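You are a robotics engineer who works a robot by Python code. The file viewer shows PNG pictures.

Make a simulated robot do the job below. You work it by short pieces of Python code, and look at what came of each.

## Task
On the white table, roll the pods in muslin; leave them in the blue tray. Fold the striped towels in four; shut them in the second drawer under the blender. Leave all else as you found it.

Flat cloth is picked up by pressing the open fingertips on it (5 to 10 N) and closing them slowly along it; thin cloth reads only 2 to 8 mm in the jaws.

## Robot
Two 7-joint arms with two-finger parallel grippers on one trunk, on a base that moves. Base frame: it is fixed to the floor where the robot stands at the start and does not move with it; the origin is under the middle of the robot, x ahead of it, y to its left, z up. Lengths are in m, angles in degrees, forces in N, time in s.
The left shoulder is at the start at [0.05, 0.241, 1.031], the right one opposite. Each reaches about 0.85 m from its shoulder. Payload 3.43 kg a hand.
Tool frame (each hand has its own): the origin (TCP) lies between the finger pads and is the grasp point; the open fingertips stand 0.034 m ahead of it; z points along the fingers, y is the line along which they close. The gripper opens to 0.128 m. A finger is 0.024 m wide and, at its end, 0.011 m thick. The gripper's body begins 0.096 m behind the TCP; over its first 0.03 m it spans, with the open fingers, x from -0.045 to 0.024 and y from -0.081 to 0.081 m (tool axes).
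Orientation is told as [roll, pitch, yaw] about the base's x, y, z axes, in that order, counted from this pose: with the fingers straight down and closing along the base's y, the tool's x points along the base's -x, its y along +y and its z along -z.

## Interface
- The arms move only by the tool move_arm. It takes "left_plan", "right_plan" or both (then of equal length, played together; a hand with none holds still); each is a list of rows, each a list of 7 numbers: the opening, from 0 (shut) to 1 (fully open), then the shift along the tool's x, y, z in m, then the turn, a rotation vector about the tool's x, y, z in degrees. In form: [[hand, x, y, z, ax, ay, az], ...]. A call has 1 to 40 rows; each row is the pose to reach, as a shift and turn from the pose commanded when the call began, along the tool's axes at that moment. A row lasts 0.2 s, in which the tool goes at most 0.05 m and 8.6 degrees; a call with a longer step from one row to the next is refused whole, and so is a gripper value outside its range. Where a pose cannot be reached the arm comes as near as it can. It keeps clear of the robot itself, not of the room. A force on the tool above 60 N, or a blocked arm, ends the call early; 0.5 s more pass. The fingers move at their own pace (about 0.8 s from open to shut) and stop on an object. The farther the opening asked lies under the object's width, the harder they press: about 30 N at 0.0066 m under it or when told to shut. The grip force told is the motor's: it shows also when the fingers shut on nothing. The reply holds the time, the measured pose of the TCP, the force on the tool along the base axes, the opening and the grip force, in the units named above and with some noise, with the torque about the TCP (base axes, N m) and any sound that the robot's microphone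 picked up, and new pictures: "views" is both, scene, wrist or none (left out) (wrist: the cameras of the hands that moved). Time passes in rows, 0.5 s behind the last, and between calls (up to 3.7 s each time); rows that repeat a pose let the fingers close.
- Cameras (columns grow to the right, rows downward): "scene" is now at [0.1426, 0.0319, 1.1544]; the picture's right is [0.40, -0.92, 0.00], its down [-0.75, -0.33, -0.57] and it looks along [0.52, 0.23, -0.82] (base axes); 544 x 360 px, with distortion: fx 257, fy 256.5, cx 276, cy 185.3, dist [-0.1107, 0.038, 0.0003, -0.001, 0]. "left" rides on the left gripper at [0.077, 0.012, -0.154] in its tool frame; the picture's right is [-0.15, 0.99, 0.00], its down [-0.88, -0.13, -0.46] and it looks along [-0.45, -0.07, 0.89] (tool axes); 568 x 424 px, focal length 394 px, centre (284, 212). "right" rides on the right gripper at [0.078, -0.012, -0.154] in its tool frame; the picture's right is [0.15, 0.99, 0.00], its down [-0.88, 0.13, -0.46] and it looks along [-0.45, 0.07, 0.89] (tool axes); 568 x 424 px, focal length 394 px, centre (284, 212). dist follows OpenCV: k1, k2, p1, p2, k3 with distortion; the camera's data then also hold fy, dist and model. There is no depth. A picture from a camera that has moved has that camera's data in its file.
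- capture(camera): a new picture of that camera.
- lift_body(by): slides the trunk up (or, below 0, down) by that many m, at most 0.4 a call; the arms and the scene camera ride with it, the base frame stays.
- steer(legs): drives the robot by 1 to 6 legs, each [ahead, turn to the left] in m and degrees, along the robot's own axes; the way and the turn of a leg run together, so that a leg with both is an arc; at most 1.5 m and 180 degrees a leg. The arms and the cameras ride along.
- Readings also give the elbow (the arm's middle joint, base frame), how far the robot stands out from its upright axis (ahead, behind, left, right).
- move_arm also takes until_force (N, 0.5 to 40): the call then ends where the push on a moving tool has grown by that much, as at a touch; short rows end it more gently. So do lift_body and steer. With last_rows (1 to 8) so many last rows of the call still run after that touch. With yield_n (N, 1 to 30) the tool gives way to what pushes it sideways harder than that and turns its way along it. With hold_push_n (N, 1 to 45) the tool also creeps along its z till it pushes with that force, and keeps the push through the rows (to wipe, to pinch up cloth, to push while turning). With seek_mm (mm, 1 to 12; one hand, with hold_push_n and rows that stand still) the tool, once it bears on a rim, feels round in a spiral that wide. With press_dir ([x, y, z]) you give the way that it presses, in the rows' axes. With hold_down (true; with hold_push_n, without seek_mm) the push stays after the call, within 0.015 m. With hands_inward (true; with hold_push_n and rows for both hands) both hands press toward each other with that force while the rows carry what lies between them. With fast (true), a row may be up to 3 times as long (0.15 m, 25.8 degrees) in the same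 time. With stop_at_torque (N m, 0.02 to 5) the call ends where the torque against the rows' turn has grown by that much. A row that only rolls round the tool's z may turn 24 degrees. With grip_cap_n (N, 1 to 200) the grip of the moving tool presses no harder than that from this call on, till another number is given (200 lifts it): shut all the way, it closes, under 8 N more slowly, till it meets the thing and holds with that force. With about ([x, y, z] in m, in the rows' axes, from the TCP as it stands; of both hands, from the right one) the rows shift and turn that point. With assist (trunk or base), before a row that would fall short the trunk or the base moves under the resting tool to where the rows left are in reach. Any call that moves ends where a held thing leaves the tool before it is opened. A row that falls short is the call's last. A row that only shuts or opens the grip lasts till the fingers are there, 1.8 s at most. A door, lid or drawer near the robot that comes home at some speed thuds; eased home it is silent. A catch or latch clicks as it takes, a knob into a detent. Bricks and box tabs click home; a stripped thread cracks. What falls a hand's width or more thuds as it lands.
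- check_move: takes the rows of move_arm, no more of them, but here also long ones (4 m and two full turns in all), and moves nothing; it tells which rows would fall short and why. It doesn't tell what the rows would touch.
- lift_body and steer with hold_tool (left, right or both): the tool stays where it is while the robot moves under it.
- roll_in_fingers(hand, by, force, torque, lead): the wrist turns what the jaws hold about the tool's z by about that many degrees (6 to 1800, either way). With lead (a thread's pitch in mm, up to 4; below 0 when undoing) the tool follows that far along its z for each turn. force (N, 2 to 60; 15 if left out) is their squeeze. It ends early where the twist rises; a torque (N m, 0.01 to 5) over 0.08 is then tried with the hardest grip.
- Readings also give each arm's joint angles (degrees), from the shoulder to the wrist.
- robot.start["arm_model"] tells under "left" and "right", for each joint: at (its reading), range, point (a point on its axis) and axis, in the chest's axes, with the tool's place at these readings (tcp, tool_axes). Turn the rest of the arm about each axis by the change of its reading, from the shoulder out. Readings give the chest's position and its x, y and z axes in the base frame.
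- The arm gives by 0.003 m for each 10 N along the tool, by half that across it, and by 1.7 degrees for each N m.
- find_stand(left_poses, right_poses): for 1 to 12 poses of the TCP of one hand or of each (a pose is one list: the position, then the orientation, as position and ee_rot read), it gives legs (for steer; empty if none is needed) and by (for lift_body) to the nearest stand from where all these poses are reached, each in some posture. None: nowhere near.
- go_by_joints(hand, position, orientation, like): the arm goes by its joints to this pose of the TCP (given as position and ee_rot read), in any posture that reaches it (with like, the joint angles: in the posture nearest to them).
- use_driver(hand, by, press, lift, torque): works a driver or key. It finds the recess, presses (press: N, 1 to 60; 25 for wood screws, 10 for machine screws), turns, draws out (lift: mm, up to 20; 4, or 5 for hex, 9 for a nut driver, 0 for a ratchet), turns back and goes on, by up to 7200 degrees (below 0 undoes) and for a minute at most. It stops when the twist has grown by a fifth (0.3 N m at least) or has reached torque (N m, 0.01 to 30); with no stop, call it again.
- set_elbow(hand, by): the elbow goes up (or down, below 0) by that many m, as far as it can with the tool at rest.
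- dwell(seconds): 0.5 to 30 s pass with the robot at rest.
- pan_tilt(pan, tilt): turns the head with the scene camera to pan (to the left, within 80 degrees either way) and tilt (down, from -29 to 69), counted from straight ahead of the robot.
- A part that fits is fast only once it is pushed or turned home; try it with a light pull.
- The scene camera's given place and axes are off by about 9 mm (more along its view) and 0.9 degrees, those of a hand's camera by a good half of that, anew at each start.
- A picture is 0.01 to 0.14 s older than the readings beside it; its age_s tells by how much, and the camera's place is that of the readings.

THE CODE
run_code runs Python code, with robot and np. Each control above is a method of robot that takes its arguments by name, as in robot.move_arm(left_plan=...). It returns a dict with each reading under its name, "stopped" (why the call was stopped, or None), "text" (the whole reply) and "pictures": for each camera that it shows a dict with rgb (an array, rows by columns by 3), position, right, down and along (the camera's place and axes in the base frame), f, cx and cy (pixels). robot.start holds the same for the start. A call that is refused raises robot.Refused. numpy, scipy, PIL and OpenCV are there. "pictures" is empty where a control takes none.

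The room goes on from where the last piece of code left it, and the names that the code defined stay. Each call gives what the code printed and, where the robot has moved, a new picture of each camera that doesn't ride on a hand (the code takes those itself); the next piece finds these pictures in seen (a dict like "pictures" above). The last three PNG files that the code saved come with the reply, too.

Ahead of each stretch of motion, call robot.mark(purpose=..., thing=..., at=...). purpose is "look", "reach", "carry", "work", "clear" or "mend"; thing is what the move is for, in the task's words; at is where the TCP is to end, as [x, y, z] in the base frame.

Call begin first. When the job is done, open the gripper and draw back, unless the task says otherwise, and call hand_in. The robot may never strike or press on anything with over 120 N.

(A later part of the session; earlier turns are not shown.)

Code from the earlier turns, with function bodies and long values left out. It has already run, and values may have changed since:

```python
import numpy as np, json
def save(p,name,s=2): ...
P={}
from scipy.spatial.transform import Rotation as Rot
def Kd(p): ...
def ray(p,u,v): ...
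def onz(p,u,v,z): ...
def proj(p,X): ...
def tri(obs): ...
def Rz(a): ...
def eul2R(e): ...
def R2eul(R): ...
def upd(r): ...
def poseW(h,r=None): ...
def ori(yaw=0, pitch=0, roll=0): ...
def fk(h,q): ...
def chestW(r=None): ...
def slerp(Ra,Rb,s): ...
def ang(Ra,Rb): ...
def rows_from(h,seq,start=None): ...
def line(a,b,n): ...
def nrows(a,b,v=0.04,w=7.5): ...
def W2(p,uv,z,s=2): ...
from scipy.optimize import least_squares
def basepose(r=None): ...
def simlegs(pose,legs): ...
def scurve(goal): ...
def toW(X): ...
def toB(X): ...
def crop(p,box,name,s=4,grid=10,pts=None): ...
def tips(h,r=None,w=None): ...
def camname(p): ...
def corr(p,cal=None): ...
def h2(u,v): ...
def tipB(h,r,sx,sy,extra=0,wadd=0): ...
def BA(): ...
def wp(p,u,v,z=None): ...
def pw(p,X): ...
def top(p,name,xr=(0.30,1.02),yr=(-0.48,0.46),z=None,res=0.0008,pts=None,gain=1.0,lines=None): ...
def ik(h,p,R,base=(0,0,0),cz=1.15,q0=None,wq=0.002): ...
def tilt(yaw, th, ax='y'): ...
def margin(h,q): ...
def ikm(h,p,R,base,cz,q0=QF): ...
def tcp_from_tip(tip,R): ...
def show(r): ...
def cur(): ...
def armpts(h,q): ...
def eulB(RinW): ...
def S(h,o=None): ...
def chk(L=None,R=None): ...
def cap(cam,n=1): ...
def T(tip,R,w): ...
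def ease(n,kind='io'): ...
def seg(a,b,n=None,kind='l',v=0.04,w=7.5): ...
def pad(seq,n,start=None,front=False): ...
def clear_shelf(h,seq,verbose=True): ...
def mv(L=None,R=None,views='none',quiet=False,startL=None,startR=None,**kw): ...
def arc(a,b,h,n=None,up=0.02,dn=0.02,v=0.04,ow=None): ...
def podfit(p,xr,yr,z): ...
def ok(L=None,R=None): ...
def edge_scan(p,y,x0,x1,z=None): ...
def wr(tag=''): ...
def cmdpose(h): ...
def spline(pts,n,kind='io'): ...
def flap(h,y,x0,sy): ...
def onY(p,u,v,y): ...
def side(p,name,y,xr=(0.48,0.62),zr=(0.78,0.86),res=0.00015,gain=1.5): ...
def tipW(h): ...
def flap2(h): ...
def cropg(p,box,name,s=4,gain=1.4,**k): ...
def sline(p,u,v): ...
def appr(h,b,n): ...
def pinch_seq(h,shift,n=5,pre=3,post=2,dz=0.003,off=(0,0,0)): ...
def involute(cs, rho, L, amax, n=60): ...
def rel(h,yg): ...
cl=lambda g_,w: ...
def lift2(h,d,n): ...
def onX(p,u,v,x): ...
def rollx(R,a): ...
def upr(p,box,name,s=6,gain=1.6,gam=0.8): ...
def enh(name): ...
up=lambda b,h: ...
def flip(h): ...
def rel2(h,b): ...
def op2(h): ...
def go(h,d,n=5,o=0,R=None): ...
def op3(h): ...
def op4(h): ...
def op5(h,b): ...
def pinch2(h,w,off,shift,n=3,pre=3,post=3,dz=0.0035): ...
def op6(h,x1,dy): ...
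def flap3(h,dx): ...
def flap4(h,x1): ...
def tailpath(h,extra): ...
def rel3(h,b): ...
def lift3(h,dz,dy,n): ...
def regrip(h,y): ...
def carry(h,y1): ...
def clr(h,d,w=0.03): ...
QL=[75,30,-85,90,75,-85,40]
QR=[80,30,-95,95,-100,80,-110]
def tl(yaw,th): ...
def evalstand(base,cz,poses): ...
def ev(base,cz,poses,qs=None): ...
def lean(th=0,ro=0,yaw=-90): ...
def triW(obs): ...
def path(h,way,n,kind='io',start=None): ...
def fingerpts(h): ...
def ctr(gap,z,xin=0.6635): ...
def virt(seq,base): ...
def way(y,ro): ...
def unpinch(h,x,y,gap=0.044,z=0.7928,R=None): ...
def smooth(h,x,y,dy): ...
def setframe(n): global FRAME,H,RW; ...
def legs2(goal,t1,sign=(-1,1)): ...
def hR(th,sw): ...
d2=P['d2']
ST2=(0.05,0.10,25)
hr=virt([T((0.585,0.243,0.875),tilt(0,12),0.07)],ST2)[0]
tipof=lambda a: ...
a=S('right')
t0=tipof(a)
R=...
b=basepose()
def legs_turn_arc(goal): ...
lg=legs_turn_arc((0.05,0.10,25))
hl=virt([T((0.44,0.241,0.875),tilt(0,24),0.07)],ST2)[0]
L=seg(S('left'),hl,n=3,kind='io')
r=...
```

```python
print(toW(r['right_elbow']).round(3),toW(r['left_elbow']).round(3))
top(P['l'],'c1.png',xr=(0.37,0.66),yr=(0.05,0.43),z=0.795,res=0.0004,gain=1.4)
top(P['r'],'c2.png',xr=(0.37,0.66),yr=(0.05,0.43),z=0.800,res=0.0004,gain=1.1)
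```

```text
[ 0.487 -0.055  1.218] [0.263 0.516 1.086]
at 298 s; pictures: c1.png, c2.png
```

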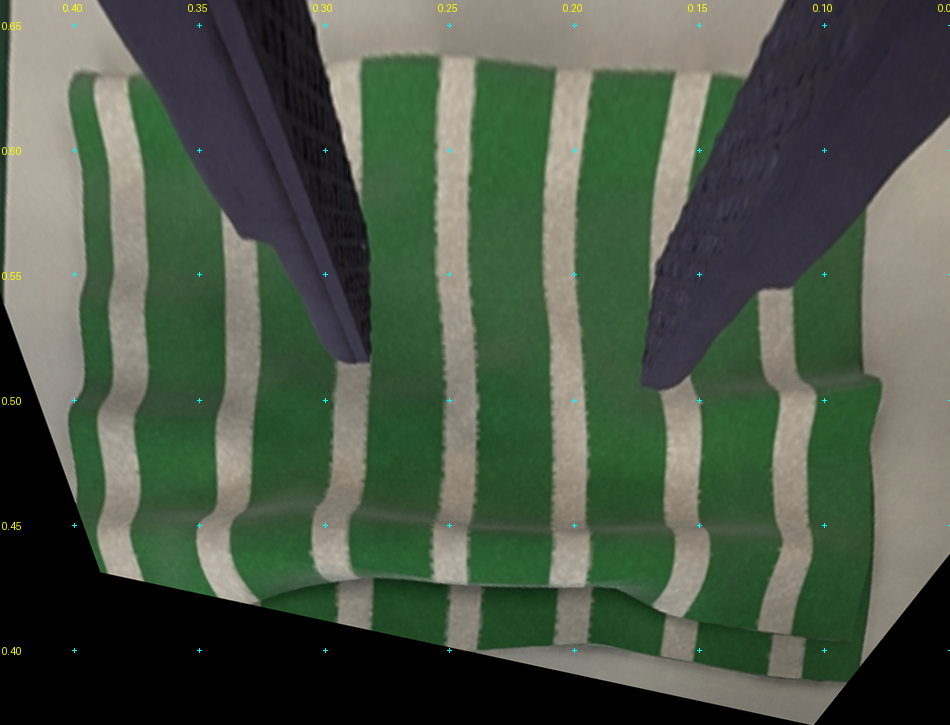

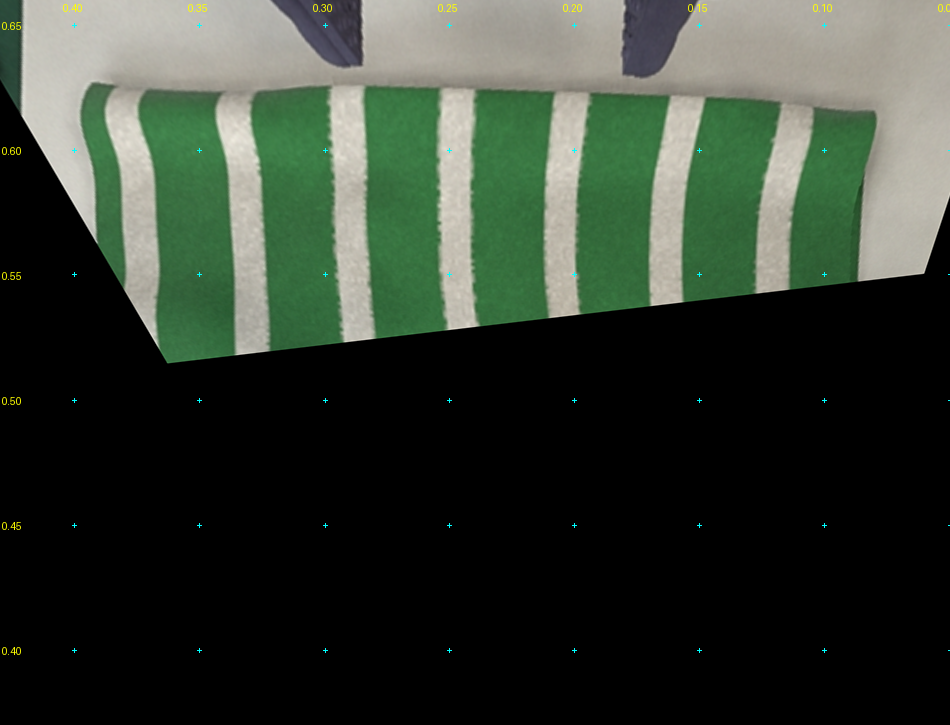

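```python
robot.mark(purpose='work',thing='green striped towel: second fold',at=list(toB((0.535,0.24,0.795))))
Rl=tilt(0,11); Rr=tilt(0,0)
L=path('left',[((0.467,0.240,0.801),Rl,0.07)],6); R=path('right',[((0.602,0.240,0.799),Rr,0.07)],6)
clear_shelf('right',R); ok(L,R); r=mv(L,R)
def close_seq(tip,R,gap,n=10,shift=(0,0,0)):
    a=T(tip,R,gap); b=T(np.array(tip)+shift,R,0.0)
    return [a]*3+seg(a,b,n=n)+[b]*2
L=close_seq((0.467,0.240,0.797),Rl,0.07); R=close_seq((0.602,0.240,0.795),Rr,0.07)
r=mv(L,R,hold_push_n=7); wr(); P['s']=cap('scene'); save(P['s'],'s.png')
```

```text
right shelf clearance 0.041 joint margin 30 ik err 0.0000
left tcp [0.4606 0.2404 0.8347] tip [0.4671 0.2403 0.8013] eul [ -0.2 -11.    0.1] w 0.0686 g 0.0 F [ 0.9  0.2 -1.4] q [79, 12, -86, 100, 70, -89, 64]
right tcp [0.6032 0.2401 0.8338] tip [0.6032 0.2399 0.7998] eul [-0.2  0.   0. ] w 0.0696 g 0.1 F [1.4 0.7 0.7] q [100, 13, -115, 67, -72, 73, -107]
t 300.5 base [ 0.058  0.095 23.4  ] cz 1.1088 stopped None
["left joints allow a turn about the tool's z of: [240.0, -120.0]", "right joints allow a turn about the tool's z of: [290.0, -60.0]"]
left tcp [0.4642 0.2397 0.8289] tip [0.4711 0.2397 0.7956] eul [ -0.  -11.8   0.2] w 0.0056 g 1.7 F [1.7 0.3 0.9] q [78, 12, -86, 100, 68, -88, 64]
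right tcp [0.6011 0.2408 0.8266] tip [0.6011 0.2409 0.7926] eul [ 0.1  0.  -0.2] w 0.0066 g 1.4 F [0.1 0.9 1.7] q [99, 13, -115, 68, -72, 72, -107]
t 306.2 base [ 0.058  0.095 23.4  ] cz 1.1086 stopped stopped in row 12 (right hand): the held thing left the tool; the commanded pose is now the measured one
["left joints allow a turn about the tool's z of: [240.0, -130.0]", "right joints allow a turn about the tool's z of: [290.0, -60.0]", 'stopped in row 12 (right hand): the held thing left the tool; the commanded pose is now the measured one']
at 306 s; pictures: scene, wr.png, s.png
```

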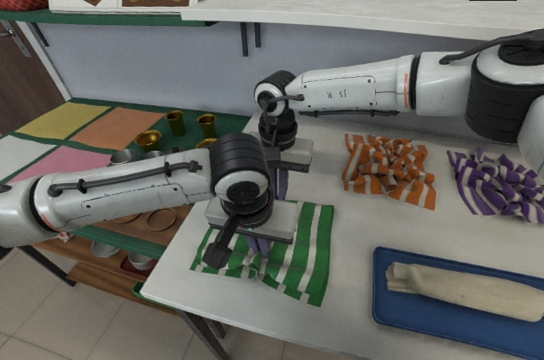

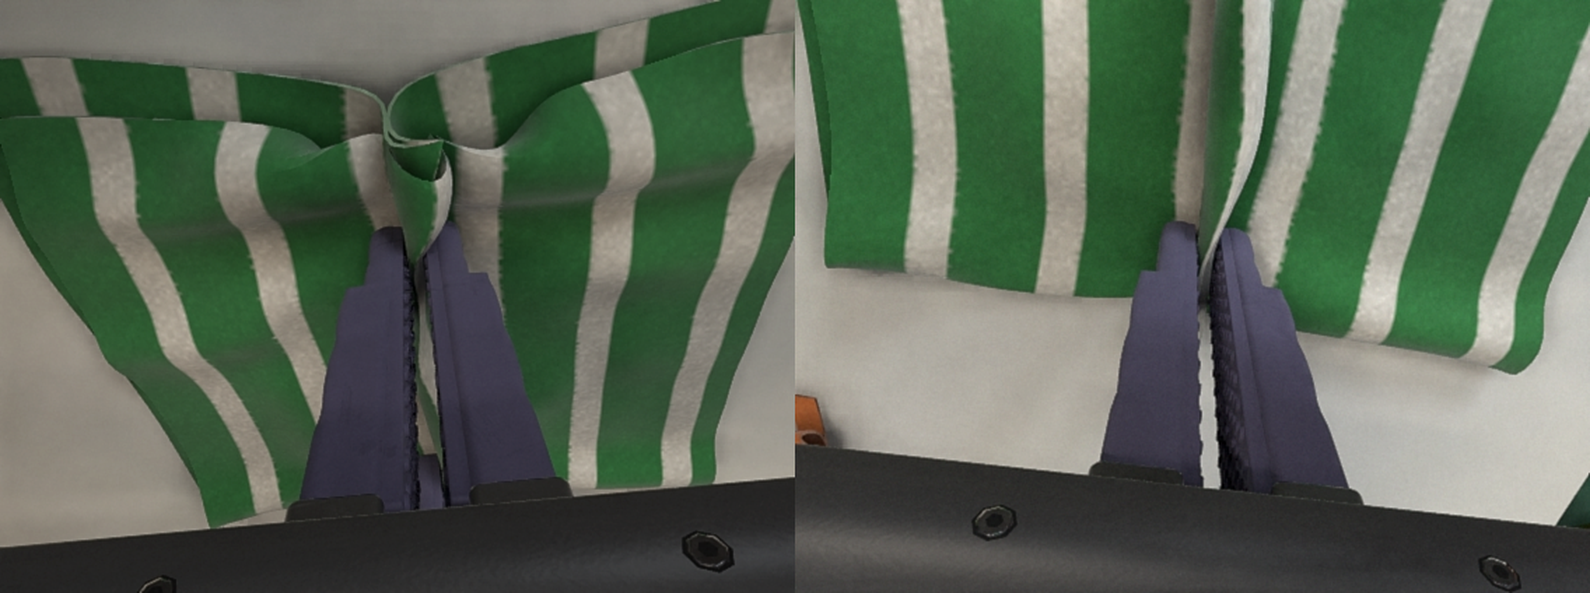

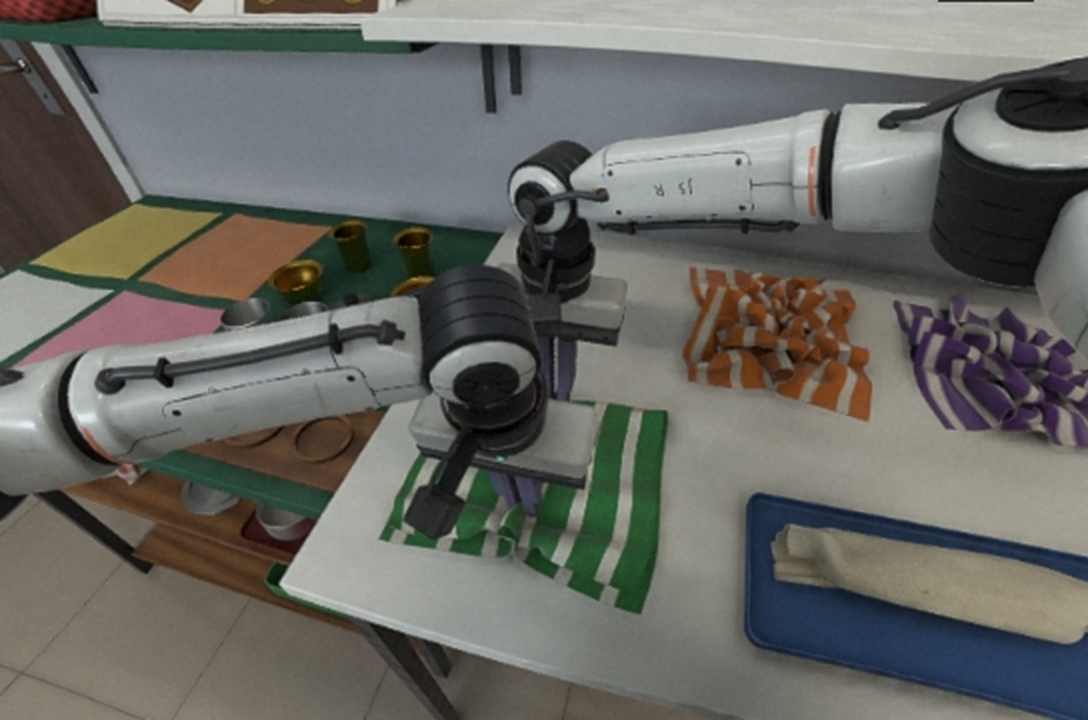

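```python
a=S('left',0); b=S('right',0)
r=mv([a]*2,[b]*2,quiet=True); print(r['left_width'],r['right_width'],r['left_grasp_force'],r['right_grasp_force'],r['stopped'])
if min(r['left_width'],r['right_width'])>0.002:
    tl,tr=tipW('left'),tipW('right')
    L=path('left',[(tl+[-0.003,0,0.04],tilt(0,11),0),(tl+[-0.036,0,0.145],tilt(0,11),0)],9,start=S('left',0))
    R=path('right',[(tr+[-0.002,0,0.042],tilt(0,0),0),(tr+[-0.034,0,0.147],tilt(0,0),0)],9,start=S('right',0))
    clear_shelf('right',R); ok(L,R); r=mv(L,R); wr(); P['s']=cap('scene'); save(P['s'],'s.png')
```

```text
0.0033 0.0033 26.6 30.7 None
right shelf clearance 0.016 joint margin 29 ik err 0.0000
left tcp [0.4288 0.2401 0.973 ] tip [0.4353 0.2402 0.9396] eul [  0.1 -11.    0.2] w 0.0033 g 27.2 F [ 3.5  0.9 -0.8] q [94, 13, -76, 105, 87, -99, 69]
right tcp [0.5669 0.2409 0.9732] tip [0.5669 0.2409 0.9392] eul [ 0.1  0.1 -0.1] w 0.0033 g 29.0 F [-2.1  0.4 -0.5] q [113, 16, -109, 74, -65, 85, -103]
t 309.2 base [ 0.058  0.095 23.4  ] cz 1.1097 stopped None
["left joints allow a turn about the tool's z of: [240.0, -100.0]", "right joints allow a turn about the tool's z of: [290.0, -70.0]"]
at 311 s; pictures: scene, wr.png, s.png
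```

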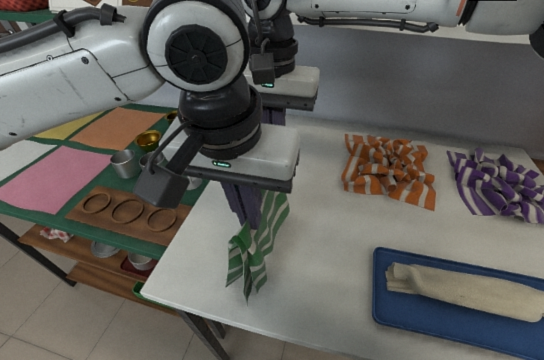

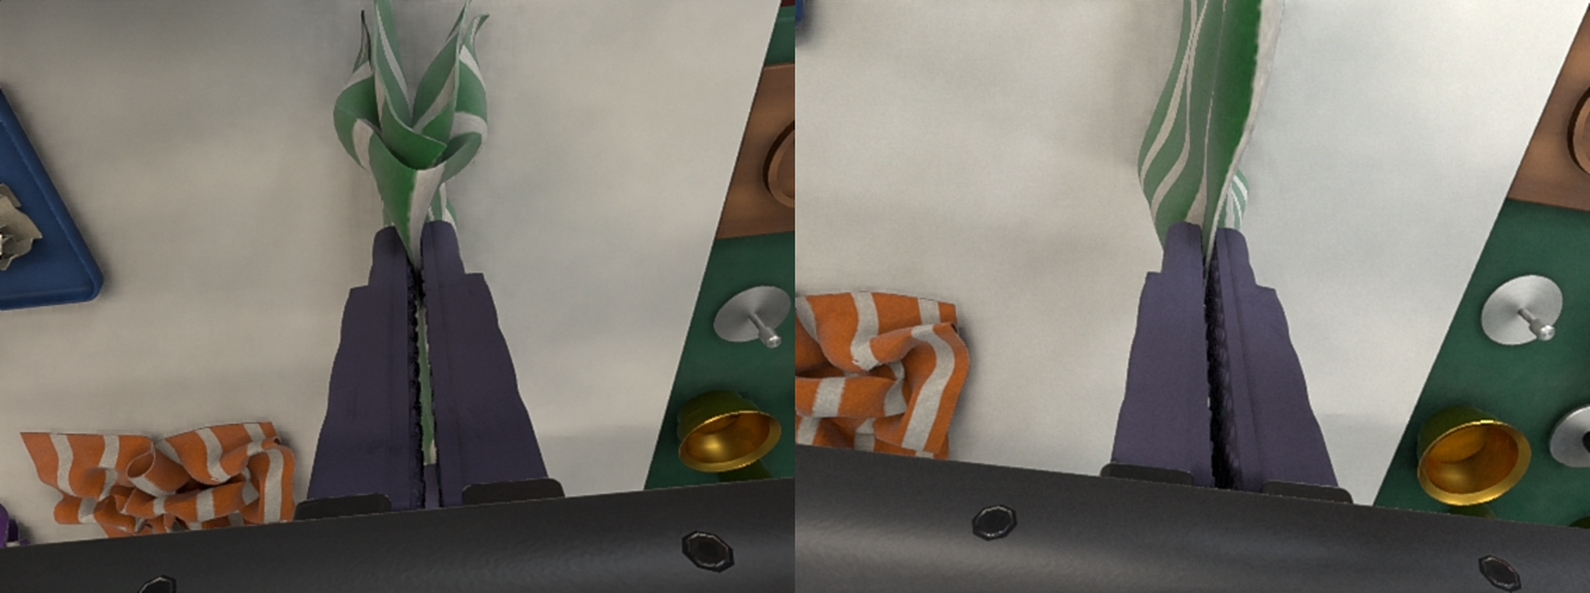

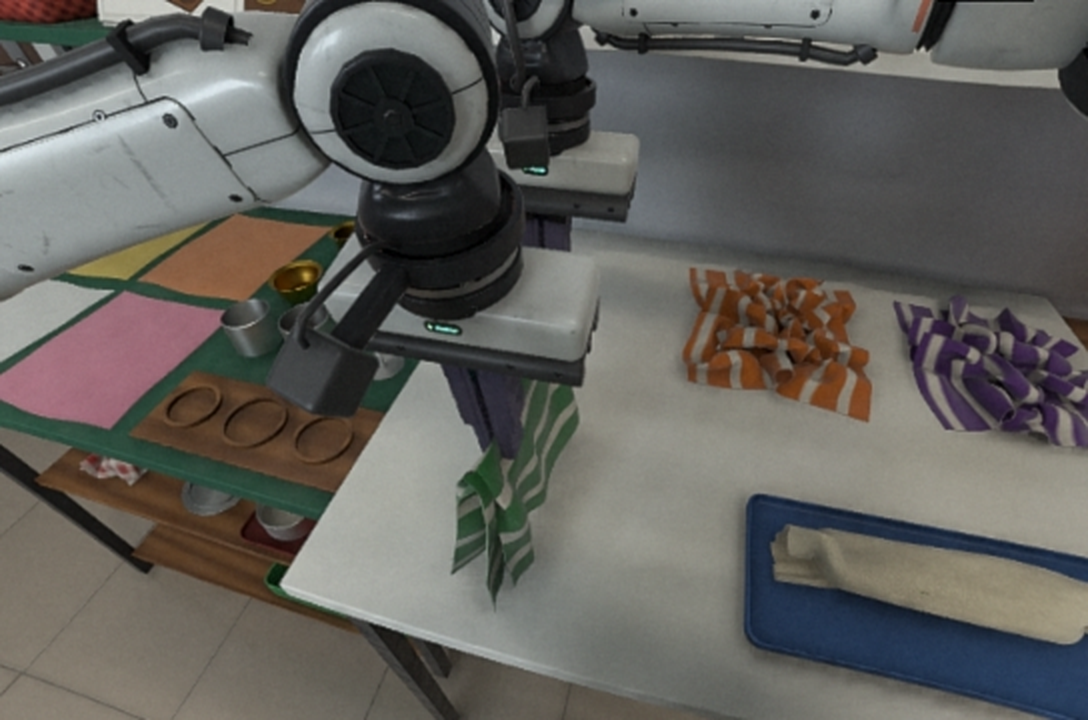

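```python
def pair(mid,yaw,th,sep,lro=-11,rro=0,o=0.0):
    """two hands on a spine; yaw: heading of left->right direction; th: both tilt about the spine (fingers toward the left normal of it)"""
    Rz_=Rz(np.radians(yaw+90)); Ry=Rot.from_euler('y',-th,degrees=True).as_matrix()
    d=Rz_@np.array([0,1.,0])
    return T(np.array(mid)+d*sep/2,Rz_@Ry@rollx(ori(-90),lro),o),T(np.array(mid)-d*sep/2,Rz_@Ry@rollx(ori(-90),rro),o)
tl,tr=tipW('left'),tipW('right'); SEP=np.linalg.norm(tl-tr); a,b=pair((tl+tr)/2,0.3,0,SEP)
print(SEP,ang(a[1],poseW('left')[1]),ang(b[1],poseW('right')[1]),a[0]-poseW('left')[0])
for t1 in(50,65,80):
    lg=legs2((-0.20,0.12,180),t1); print(lg,simlegs(basepose(),lg[:1]))
setframe('D')
for cz in(1.11,1.05):
  ps=[]
  for m,th in[((0.72,-0.08,0.82),20),((0.835,-0.08,0.69),50),((0.76,-0.08,0.59),38)]:
    a,b=pair(m,-90,th,SEP); ps+=[('left',tipof(a),a[1]),('right',tipof(b),b[1])]
  ev((0.20,-0.12,0),cz,ps)
setframe('W')
```

```text
0.13161904052002654 0.1272156344417179 0.42434623764119905 [-0.      0.0001 -0.0002]
[[-0.2022, 50.0], [0.2477, 106.6]] [-0.0724 -0.0511 73.4   ]
[[-0.1805, 65.0], [0.2587, 91.6]] [-0.0382 -0.0463 88.4   ]
[[-0.1556, 80.0], [0.2659, 76.6]] [ -0.0065  -0.0328 103.4   ]
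   l [ 0.72  -0.014  0.82 ] q [85, 40, -92, 108, 70, -69, -21] m35 err 0 0.0 shelf 0.026 wrist [0.63 0.04 1.07] elb [0.5  0.31 1.09]
   r [ 0.72  -0.146  0.82 ] q [102, 15, -111, 96, -101, 69, -5] m36 err 0 0.0 shelf 0.023 wrist [ 0.63 -0.15  1.07] elb [ 0.55 -0.42  1.17]
   l [ 0.835 -0.014  0.69 ] q [59, 33, -93, 89, 10, -45, -3] m54 err 0 0.0 shelf 0.186 wrist [0.63 0.04 0.86] elb [0.48 0.27 0.97]
   r [ 0.835 -0.146  0.69 ] q [79, 6, -123, 78, -155, 59, 22] m8 err 0 0.0 shelf 0.085 wrist [ 0.63 -0.15  0.86] elb [ 0.55 -0.38  1.04]
   l [ 0.76  -0.014  0.59 ] q [53, 32, -97, 86, 14, -43, -3] m50 err 0 0.0 shelf 0.215 wrist [0.6  0.04 0.8 ] elb [0.47 0.27 0.94]
   r [ 0.76  -0.146  0.59 ] q [71, 5, -125, 75, -151, 55, 21] m13 err 0 0.0 shelf 0.126 wrist [ 0.59 -0.15  0.8 ] elb [ 0.54 -0.37  1.  ]
   l [ 0.72  -0.014  0.82 ] q [88, 40, -84, 108, 76, -77, -23] m35 err 0 0.0 shelf 0.026 wrist [0.63 0.04 1.07] elb [0.5  0.31 1.04]
   r [ 0.72  -0.146  0.82 ] q [112, 14, -112, 97, -90, 68, -8] m34 err 0 0.0 shelf 0.023 wrist [ 0.63 -0.15  1.07] elb [ 0.53 -0.42  1.16]
   l [ 0.835 -0.014  0.69 ] q [63, 36, -90, 97, 17, -51, -9] m47 err 0 0.0 shelf 0.209 wrist [0.63 0.04 0.86] elb [0.48 0.29 0.93]
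   r [ 0.835 -0.146  0.69 ] q [89, 7, -125, 86, -148, 61, 22] m16 err 0 0.0 shelf 0.084 wrist [ 0.63 -0.15  0.86] elb [ 0.56 -0.38  1.03]
   l [ 0.76  -0.014  0.59 ] q [57, 36, -94, 96, 21, -50, -8] m47 err 0 0.0 shelf 0.240 wrist [0.6  0.04 0.8 ] elb [0.47 0.29 0.91]
   r [ 0.76  -0.146  0.59 ] q [81, 6, -127, 86, -144, 58, 22] m19 err 0 0.0 shelf 0.121 wrist [ 0.59 -0.15  0.8 ] elb [ 0.55 -0.38  0.99]
at 311 s; pictures: none, as the robot has not moved
```

```python
lg=legs2((-0.20,0.12,179.2),60)
robot.mark(purpose='carry',thing='green striped towel',at=list(toB((-0.76,0.08,0.59))))
r=upd(robot.steer(legs=lg)); setframe('D'); show(r); print(r['stands out'])
wr(); P['s']=cap('scene'); save(P['s'],'s.png')
```

```text
left tcp [ 0.5874 -0.1768  0.9726] tip [ 0.5932 -0.1797  0.9392] eul [  0.1 -11.  -27.2] w 0.0033 g 26.6 F [ 3.6 -0.7 -1.1] q [94, 12, -76, 105, 87, -99, 69]
right tcp [ 0.7112 -0.239   0.9723] tip [ 0.711  -0.2389  0.9383] eul [  0.1   0.4 -27. ] w 0.0033 g 29.3 F [-2.2  1.  -2.9] q [113, 16, -108, 74, -65, 86, -103]
t 318.1 base [ 0.192 -0.125 -3.7  ] cz 1.1097 stopped None
['cut short: leg 2']
[0.57, 0.28, 0.34, 0.38]
at 320 s; pictures: scene, wr.png, s.png
```

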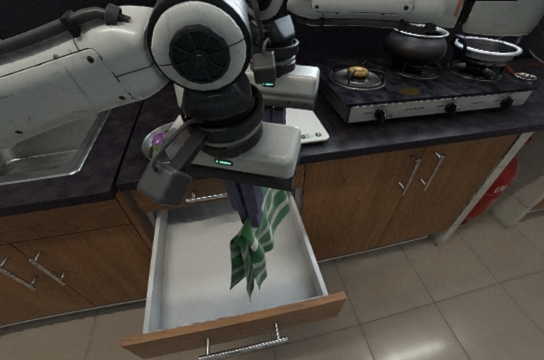

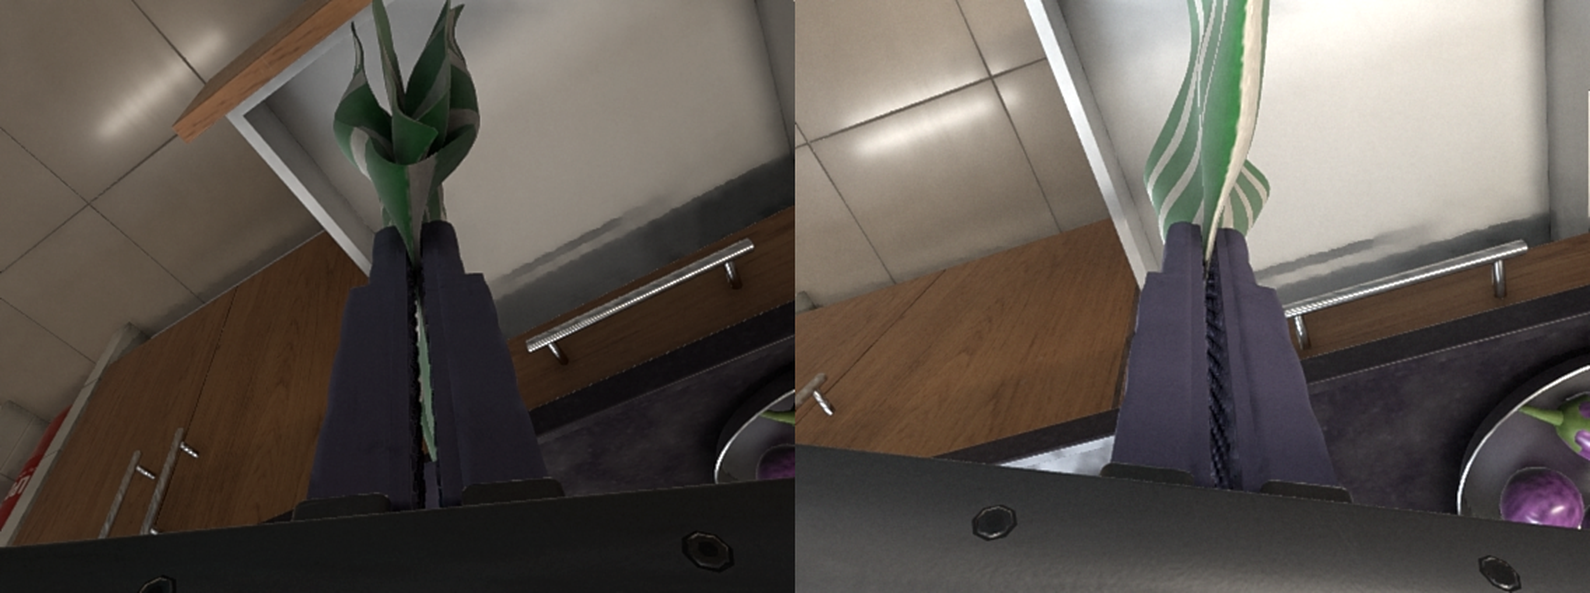

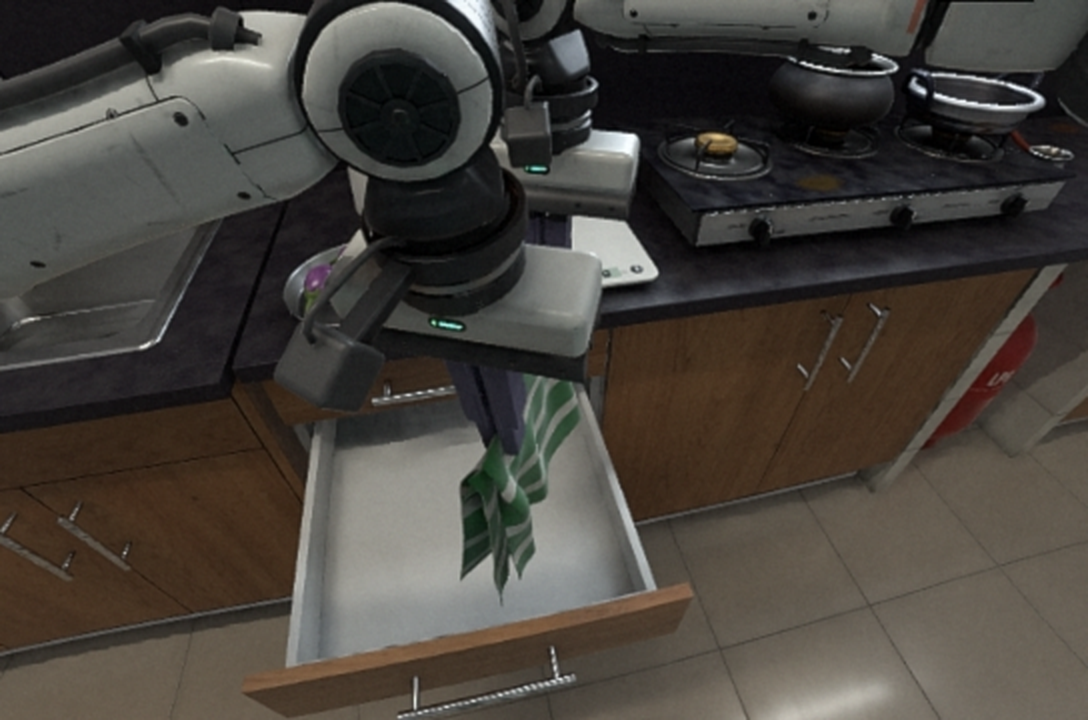

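```python
P['d3']=P['s']; P['d3l']=P['l']; P['d3r']=P['r']
cropg(P['l'],(110,0,300,190),'c1.png',s=5,gain=2.0)
cropg(P['r'],(430,0,568,220),'c2.png',s=5,gain=1.2)
cropg(P['s'],(115,195,355,360),'c3.png',s=5,gain=1.3)
```

```text
at 320 s; pictures: c1.png, c2.png, c3.png
```

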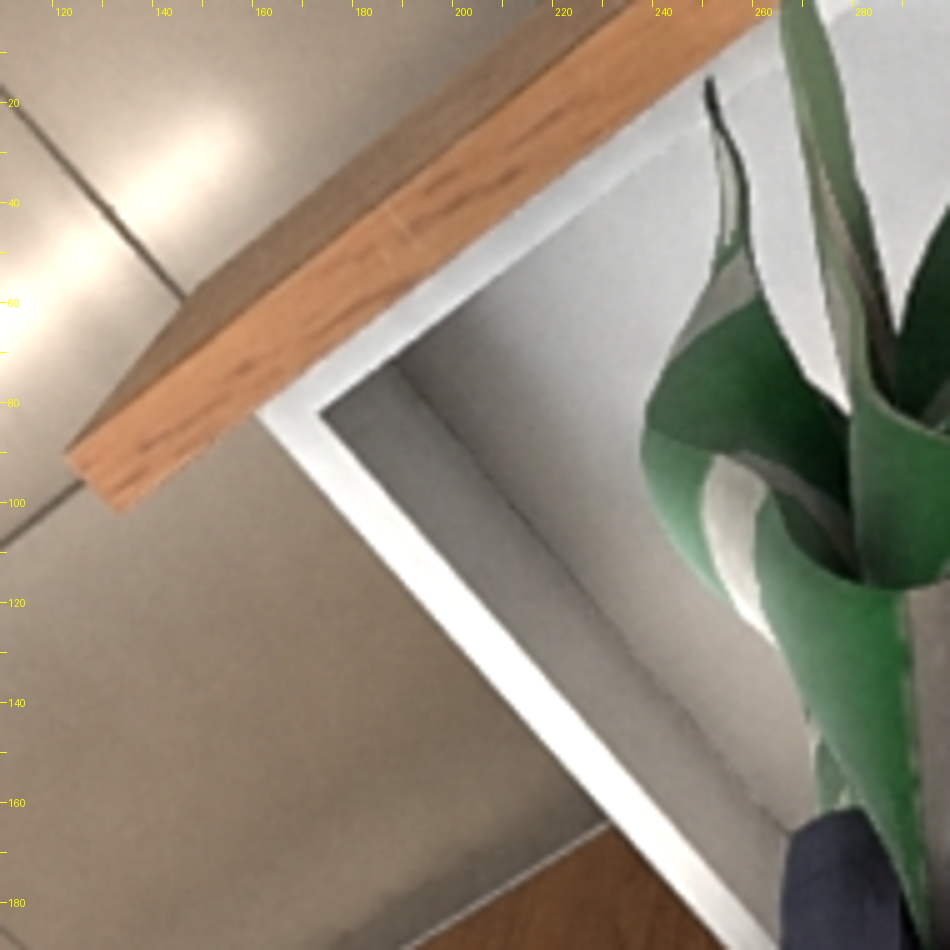

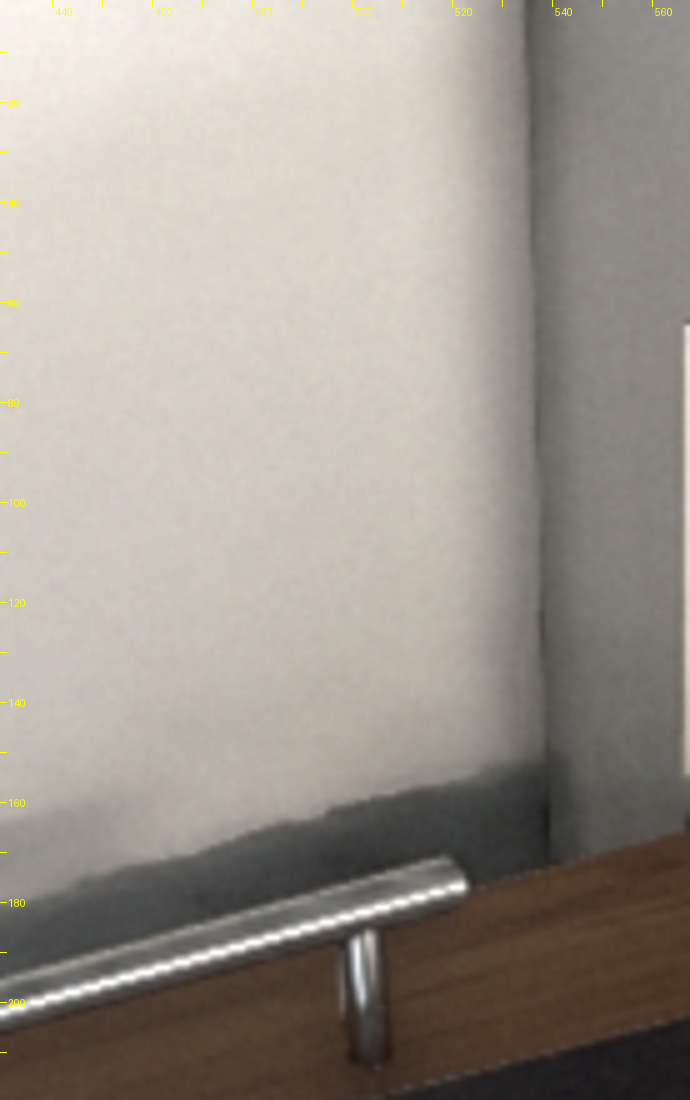

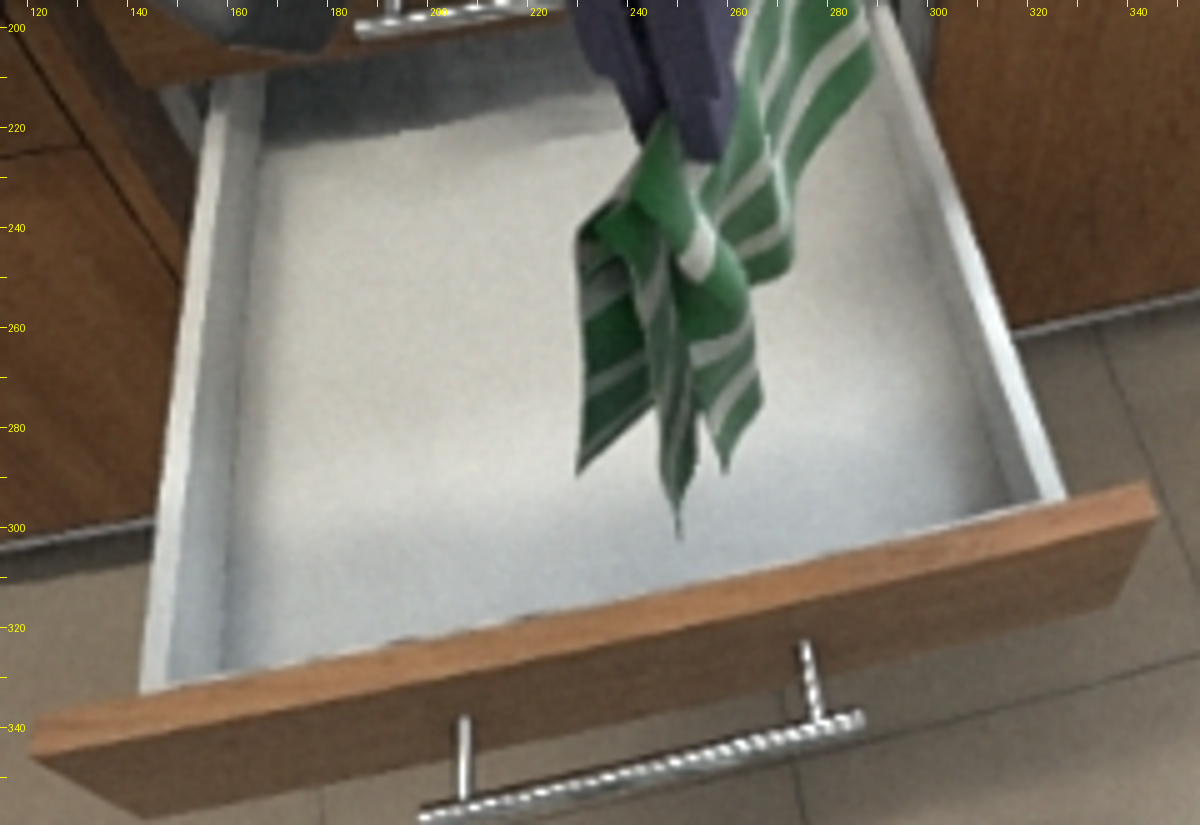

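```python
print('inner top corner FR',triW([(P['l'],173.3,82),(P['s'],323,294.5)]))
print('panel corner FR outer',triW([(P['l'],122.5,90.5),(P['s'],346,297)]))
print('handle1 L end',triW([(P['r'],521,174.5),(P['s'],185.5,200.5),(P['d2'],246.5,161)]))
for z in(0.55,0.56,0.57,0.58):
    print(z,'L floor line: rightcam',wp(P['r'],535.5,10,z).round(3),wp(P['r'],539,160,z).round(3),'scene',wp(P['s'],159,325,z).round(3),wp(P['s'],167,225,z).round(3),'| R: leftcam',wp(P['l'],189,73,z).round(3),wp(P['l'],266,165,z).round(3),'scene',wp(P['s'],317,294,z).round(3))
```

```text
inner top corner FR (array([ 0.5638, -0.317 ,  0.6509]), array([1.8, 1.8]))
panel corner FR outer (array([ 0.5349, -0.3561,  0.6801]), array([2.3, 2.3]))
handle1 L end (array([ 0.8679, -0.0247,  0.7275]), array([2.2, 1.2, 1.2]))
0.55 L floor line: rightcam [0.74  0.092 0.55 ] [0.954 0.088 0.55 ] scene [0.618 0.09  0.55 ] [0.945 0.084 0.55 ] | R: leftcam [ 0.581 -0.331  0.55 ] [ 0.761 -0.334  0.55 ] scene [ 0.605 -0.33   0.55 ]
0.56 L floor line: rightcam [0.739 0.086 0.56 ] [0.948 0.082 0.56 ] scene [0.615 0.086 0.56 ] [0.936 0.08  0.56 ] | R: leftcam [ 0.579 -0.328  0.56 ] [ 0.756 -0.33   0.56 ] scene [ 0.602 -0.328  0.56 ]
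0.57 L floor line: rightcam [0.737 0.081 0.57 ] [0.942 0.077 0.57 ] scene [0.611 0.083 0.57 ] [0.928 0.077 0.57 ] | R: leftcam [ 0.578 -0.324  0.57 ] [ 0.751 -0.326  0.57 ] scene [ 0.598 -0.325  0.57 ]
0.58 L floor line: rightcam [0.735 0.075 0.58 ] [0.937 0.072 0.58 ] scene [0.607 0.079 0.58 ] [0.919 0.073 0.58 ] | R: leftcam [ 0.576 -0.32   0.58 ] [ 0.747 -0.323  0.58 ] scene [ 0.595 -0.323  0.58 ]
at 320 s; pictures: none, as the robot has not moved
```

```python
from scipy.interpolate import PchipInterpolator
def pairstate():
    tl,tr=tipW('left'),tipW('right'); d=tr-tl; yaw=np.degrees(np.arctan2(d[1],d[0]))
    z=poseW('right')[1][:,2]; nrm=np.array([np.cos(np.radians(yaw+90)),np.sin(np.radians(yaw+90)),0])
    return np.r_[(tl+tr)/2,yaw,np.degrees(np.arcsin(z@nrm))]
def pairpath(way,n,sep,start=None,kind='io',lro=-11,rro=0):
    w=np.array([pairstate() if start is None else start]+[list(x) for x in way],float)
    dd=np.diff(w,axis=0); d=np.r_[0,np.cumsum(np.linalg.norm(dd[:,:3],axis=1)+0.0012*np.abs(dd[:,3])+0.001*np.abs(dd[:,4]))]
    cs=PchipInterpolator(d/d[-1],w); L=[];R=[]
    for s in ease(n,kind):
        v=cs(s); a,b=pair(v[:3],v[3],v[4],sep,lro,rro); L.append(a);R.append(b)
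    return L,R
print(FRAME,pairstate())
ZD=0.576
L,R=pairpath([(0.715,-0.135,0.855,-62,11),(0.785,-0.09,0.75,-87,33),(0.828,-0.082,0.707,-91,44)],17,SEP-0.001)
print(chk(L,R)); ok(L,R)
r=mv(L,R); wr(); P['s']=cap('scene'); save(P['s'],'s.png')
```

```text
D [  0.6521  -0.2093   0.9388 -26.6635   0.1023]
every row is in reach
left tcp [ 0.8065 -0.0094  0.7307] tip [ 0.8296 -0.0163  0.7067] eul [ 44.6  -7.9 -98.7] w 0.0033 g 26.8 F [ 1.2 -1.6 -2. ] q [66, 40, -96, 94, 24, -45, -8]
right tcp [ 0.8034 -0.1463  0.7307] tip [ 0.827  -0.1467  0.7062] eul [ 43.9  -0.2 -90.9] w 0.0033 g 29.6 F [ 0.2 -0.1  0.3] q [88, -4, -130, 72, -136, 51, 18]
t 324.0 base [ 0.192 -0.125 -3.6  ] cz 1.1103 stopped None
["left joints allow a turn about the tool's z of: [210.0, -260.0]", "right joints allow a turn about the tool's z of: [180.0, -200.0]"]
at 326 s; pictures: scene, wr.png, s.png
```

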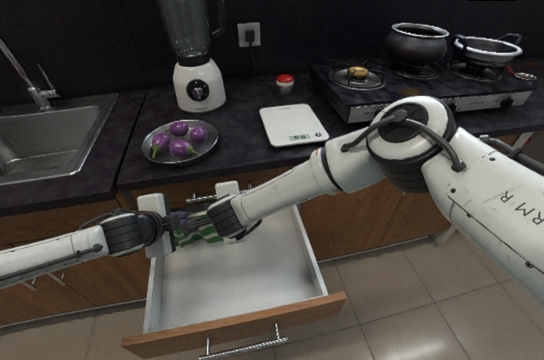

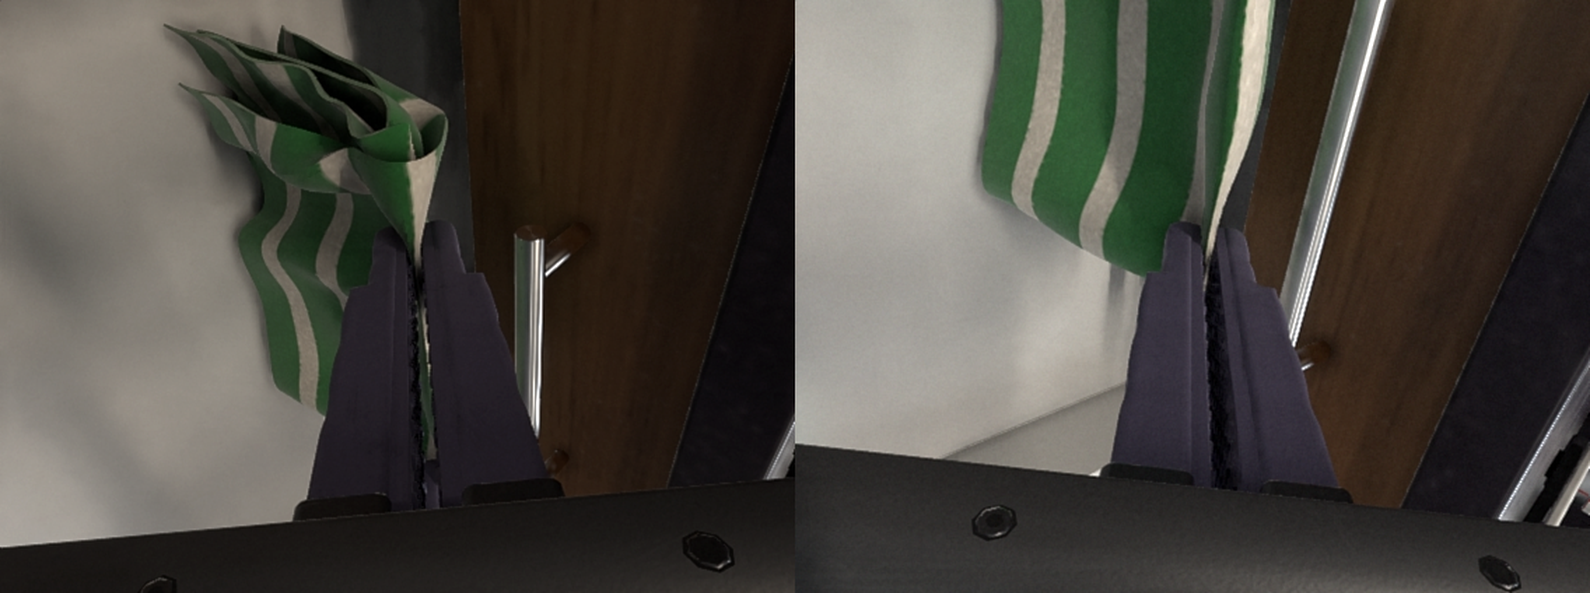

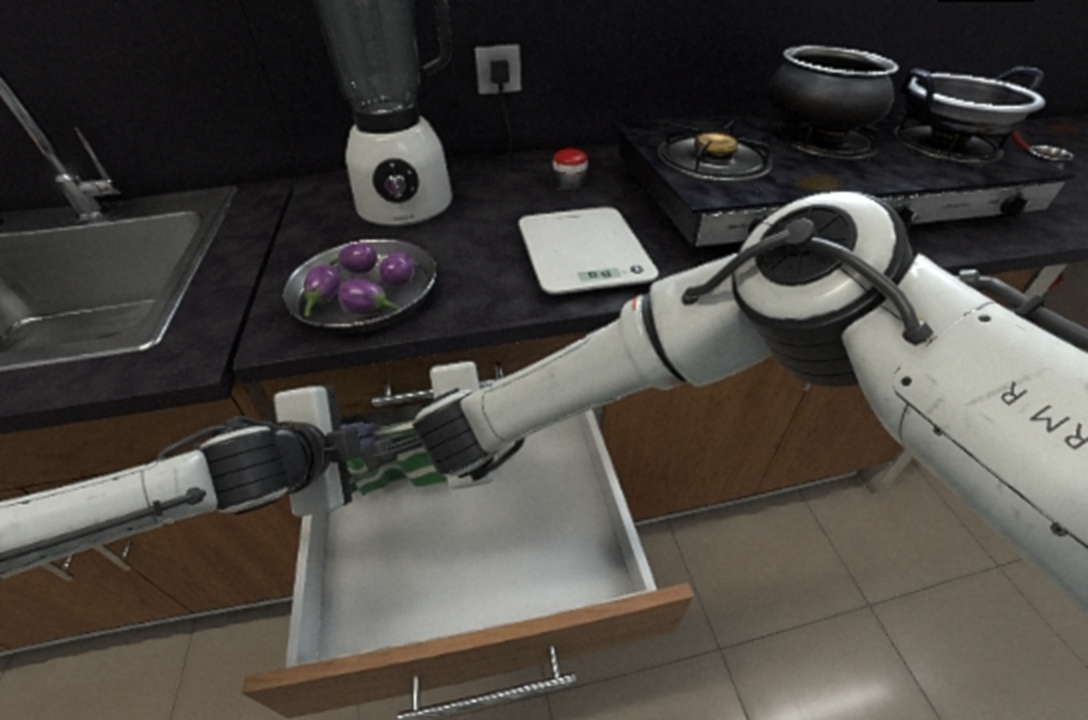

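```python
print(wp(P['l'],163/1.4,25/1.4,0.585),wp(P['l'],178/1.4,84/1.4,0.585),wp(P['l'],281/1.4,27/1.4,0.59),wp(P['r'],(985-795)/1.4,185/1.4,0.585))
L,R=pairpath([(0.80,-0.082,0.684,-91,43),(0.768,-0.082,0.648,-91,39),(0.742,-0.082,0.615,-91,35),(0.730,-0.082,0.596,-91,32)],10,SEP-0.001)
ok(L,R)
r=mv(L,R); wr(); P['s']=cap('scene'); save(P['s'],'s.png')
```

```text
[0.8208 0.0539 0.585 ] [0.8175 0.0317 0.585 ] [0.8709 0.0398 0.59  ] [ 0.8051 -0.1568  0.585 ]
left tcp [ 0.7132 -0.0099  0.6247] tip [ 0.7306 -0.0167  0.5963] eul [ 32.2  -9.3 -96.8] w 0.0033 g 26.7 F [ 1.6 -0.4 -2.2] q [57, 39, -100, 94, 24, -44, -4]
right tcp [ 0.7114 -0.1468  0.6255] tip [ 0.7296 -0.1471  0.5968] eul [ 32.3   0.3 -91.4] w 0.0033 g 29.2 F [ 1.2 -0.2  2.4] q [76, -2, -130, 74, -137, 52, 19]
t 328.2 base [ 0.192 -0.125 -3.6  ] cz 1.1093 stopped None
["left joints allow a turn about the tool's z of: [210.0, -250.0]", "right joints allow a turn about the tool's z of: [180.0, -200.0]"]
at 328 s; pictures: scene, wr.png, s.png
```

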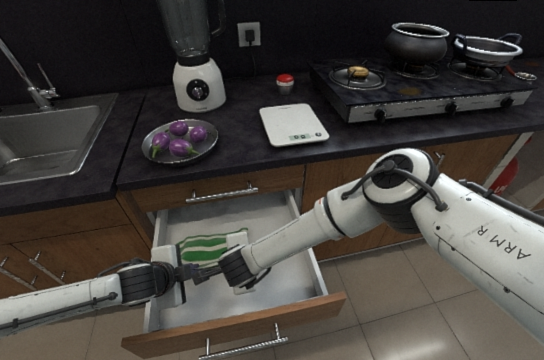

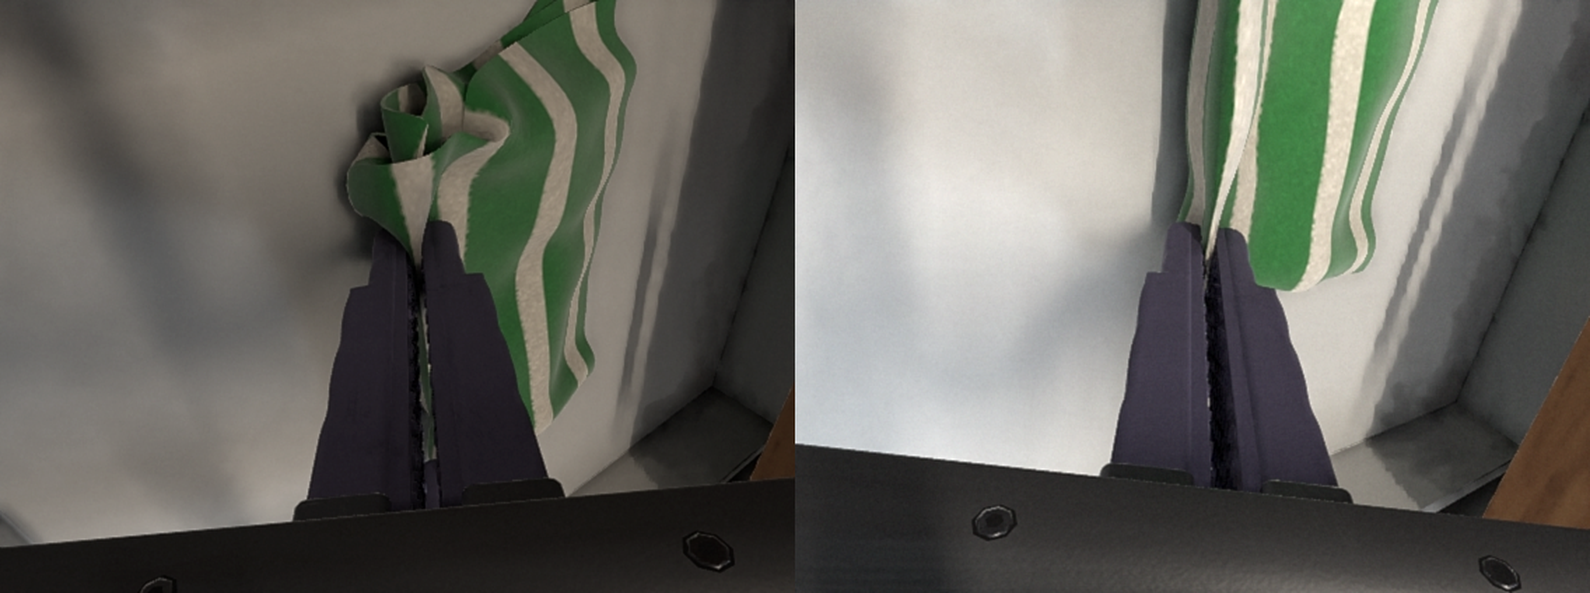

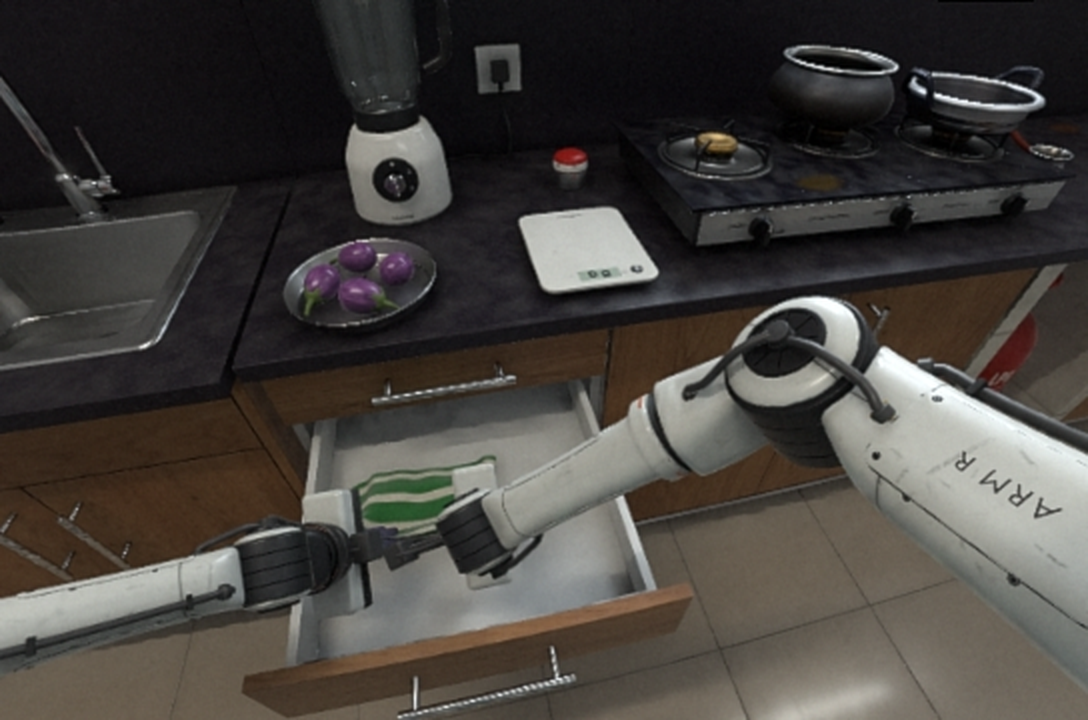

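```python
P['l']=cap('left',3); P['r']=cap('right',3); P['s']=cap('scene',3)
cropg(P['l'],(230,0,480,320),'c1.png',s=4,gain=2.2)
cropg(P['r'],(250,0,480,230),'c2.png',s=4,gain=1.3)
cropg(P['s'],(160,215,270,290),'c3.png',s=10,gain=1.5)
```

```text
at 328 s; pictures: c1.png, c2.png, c3.png
```

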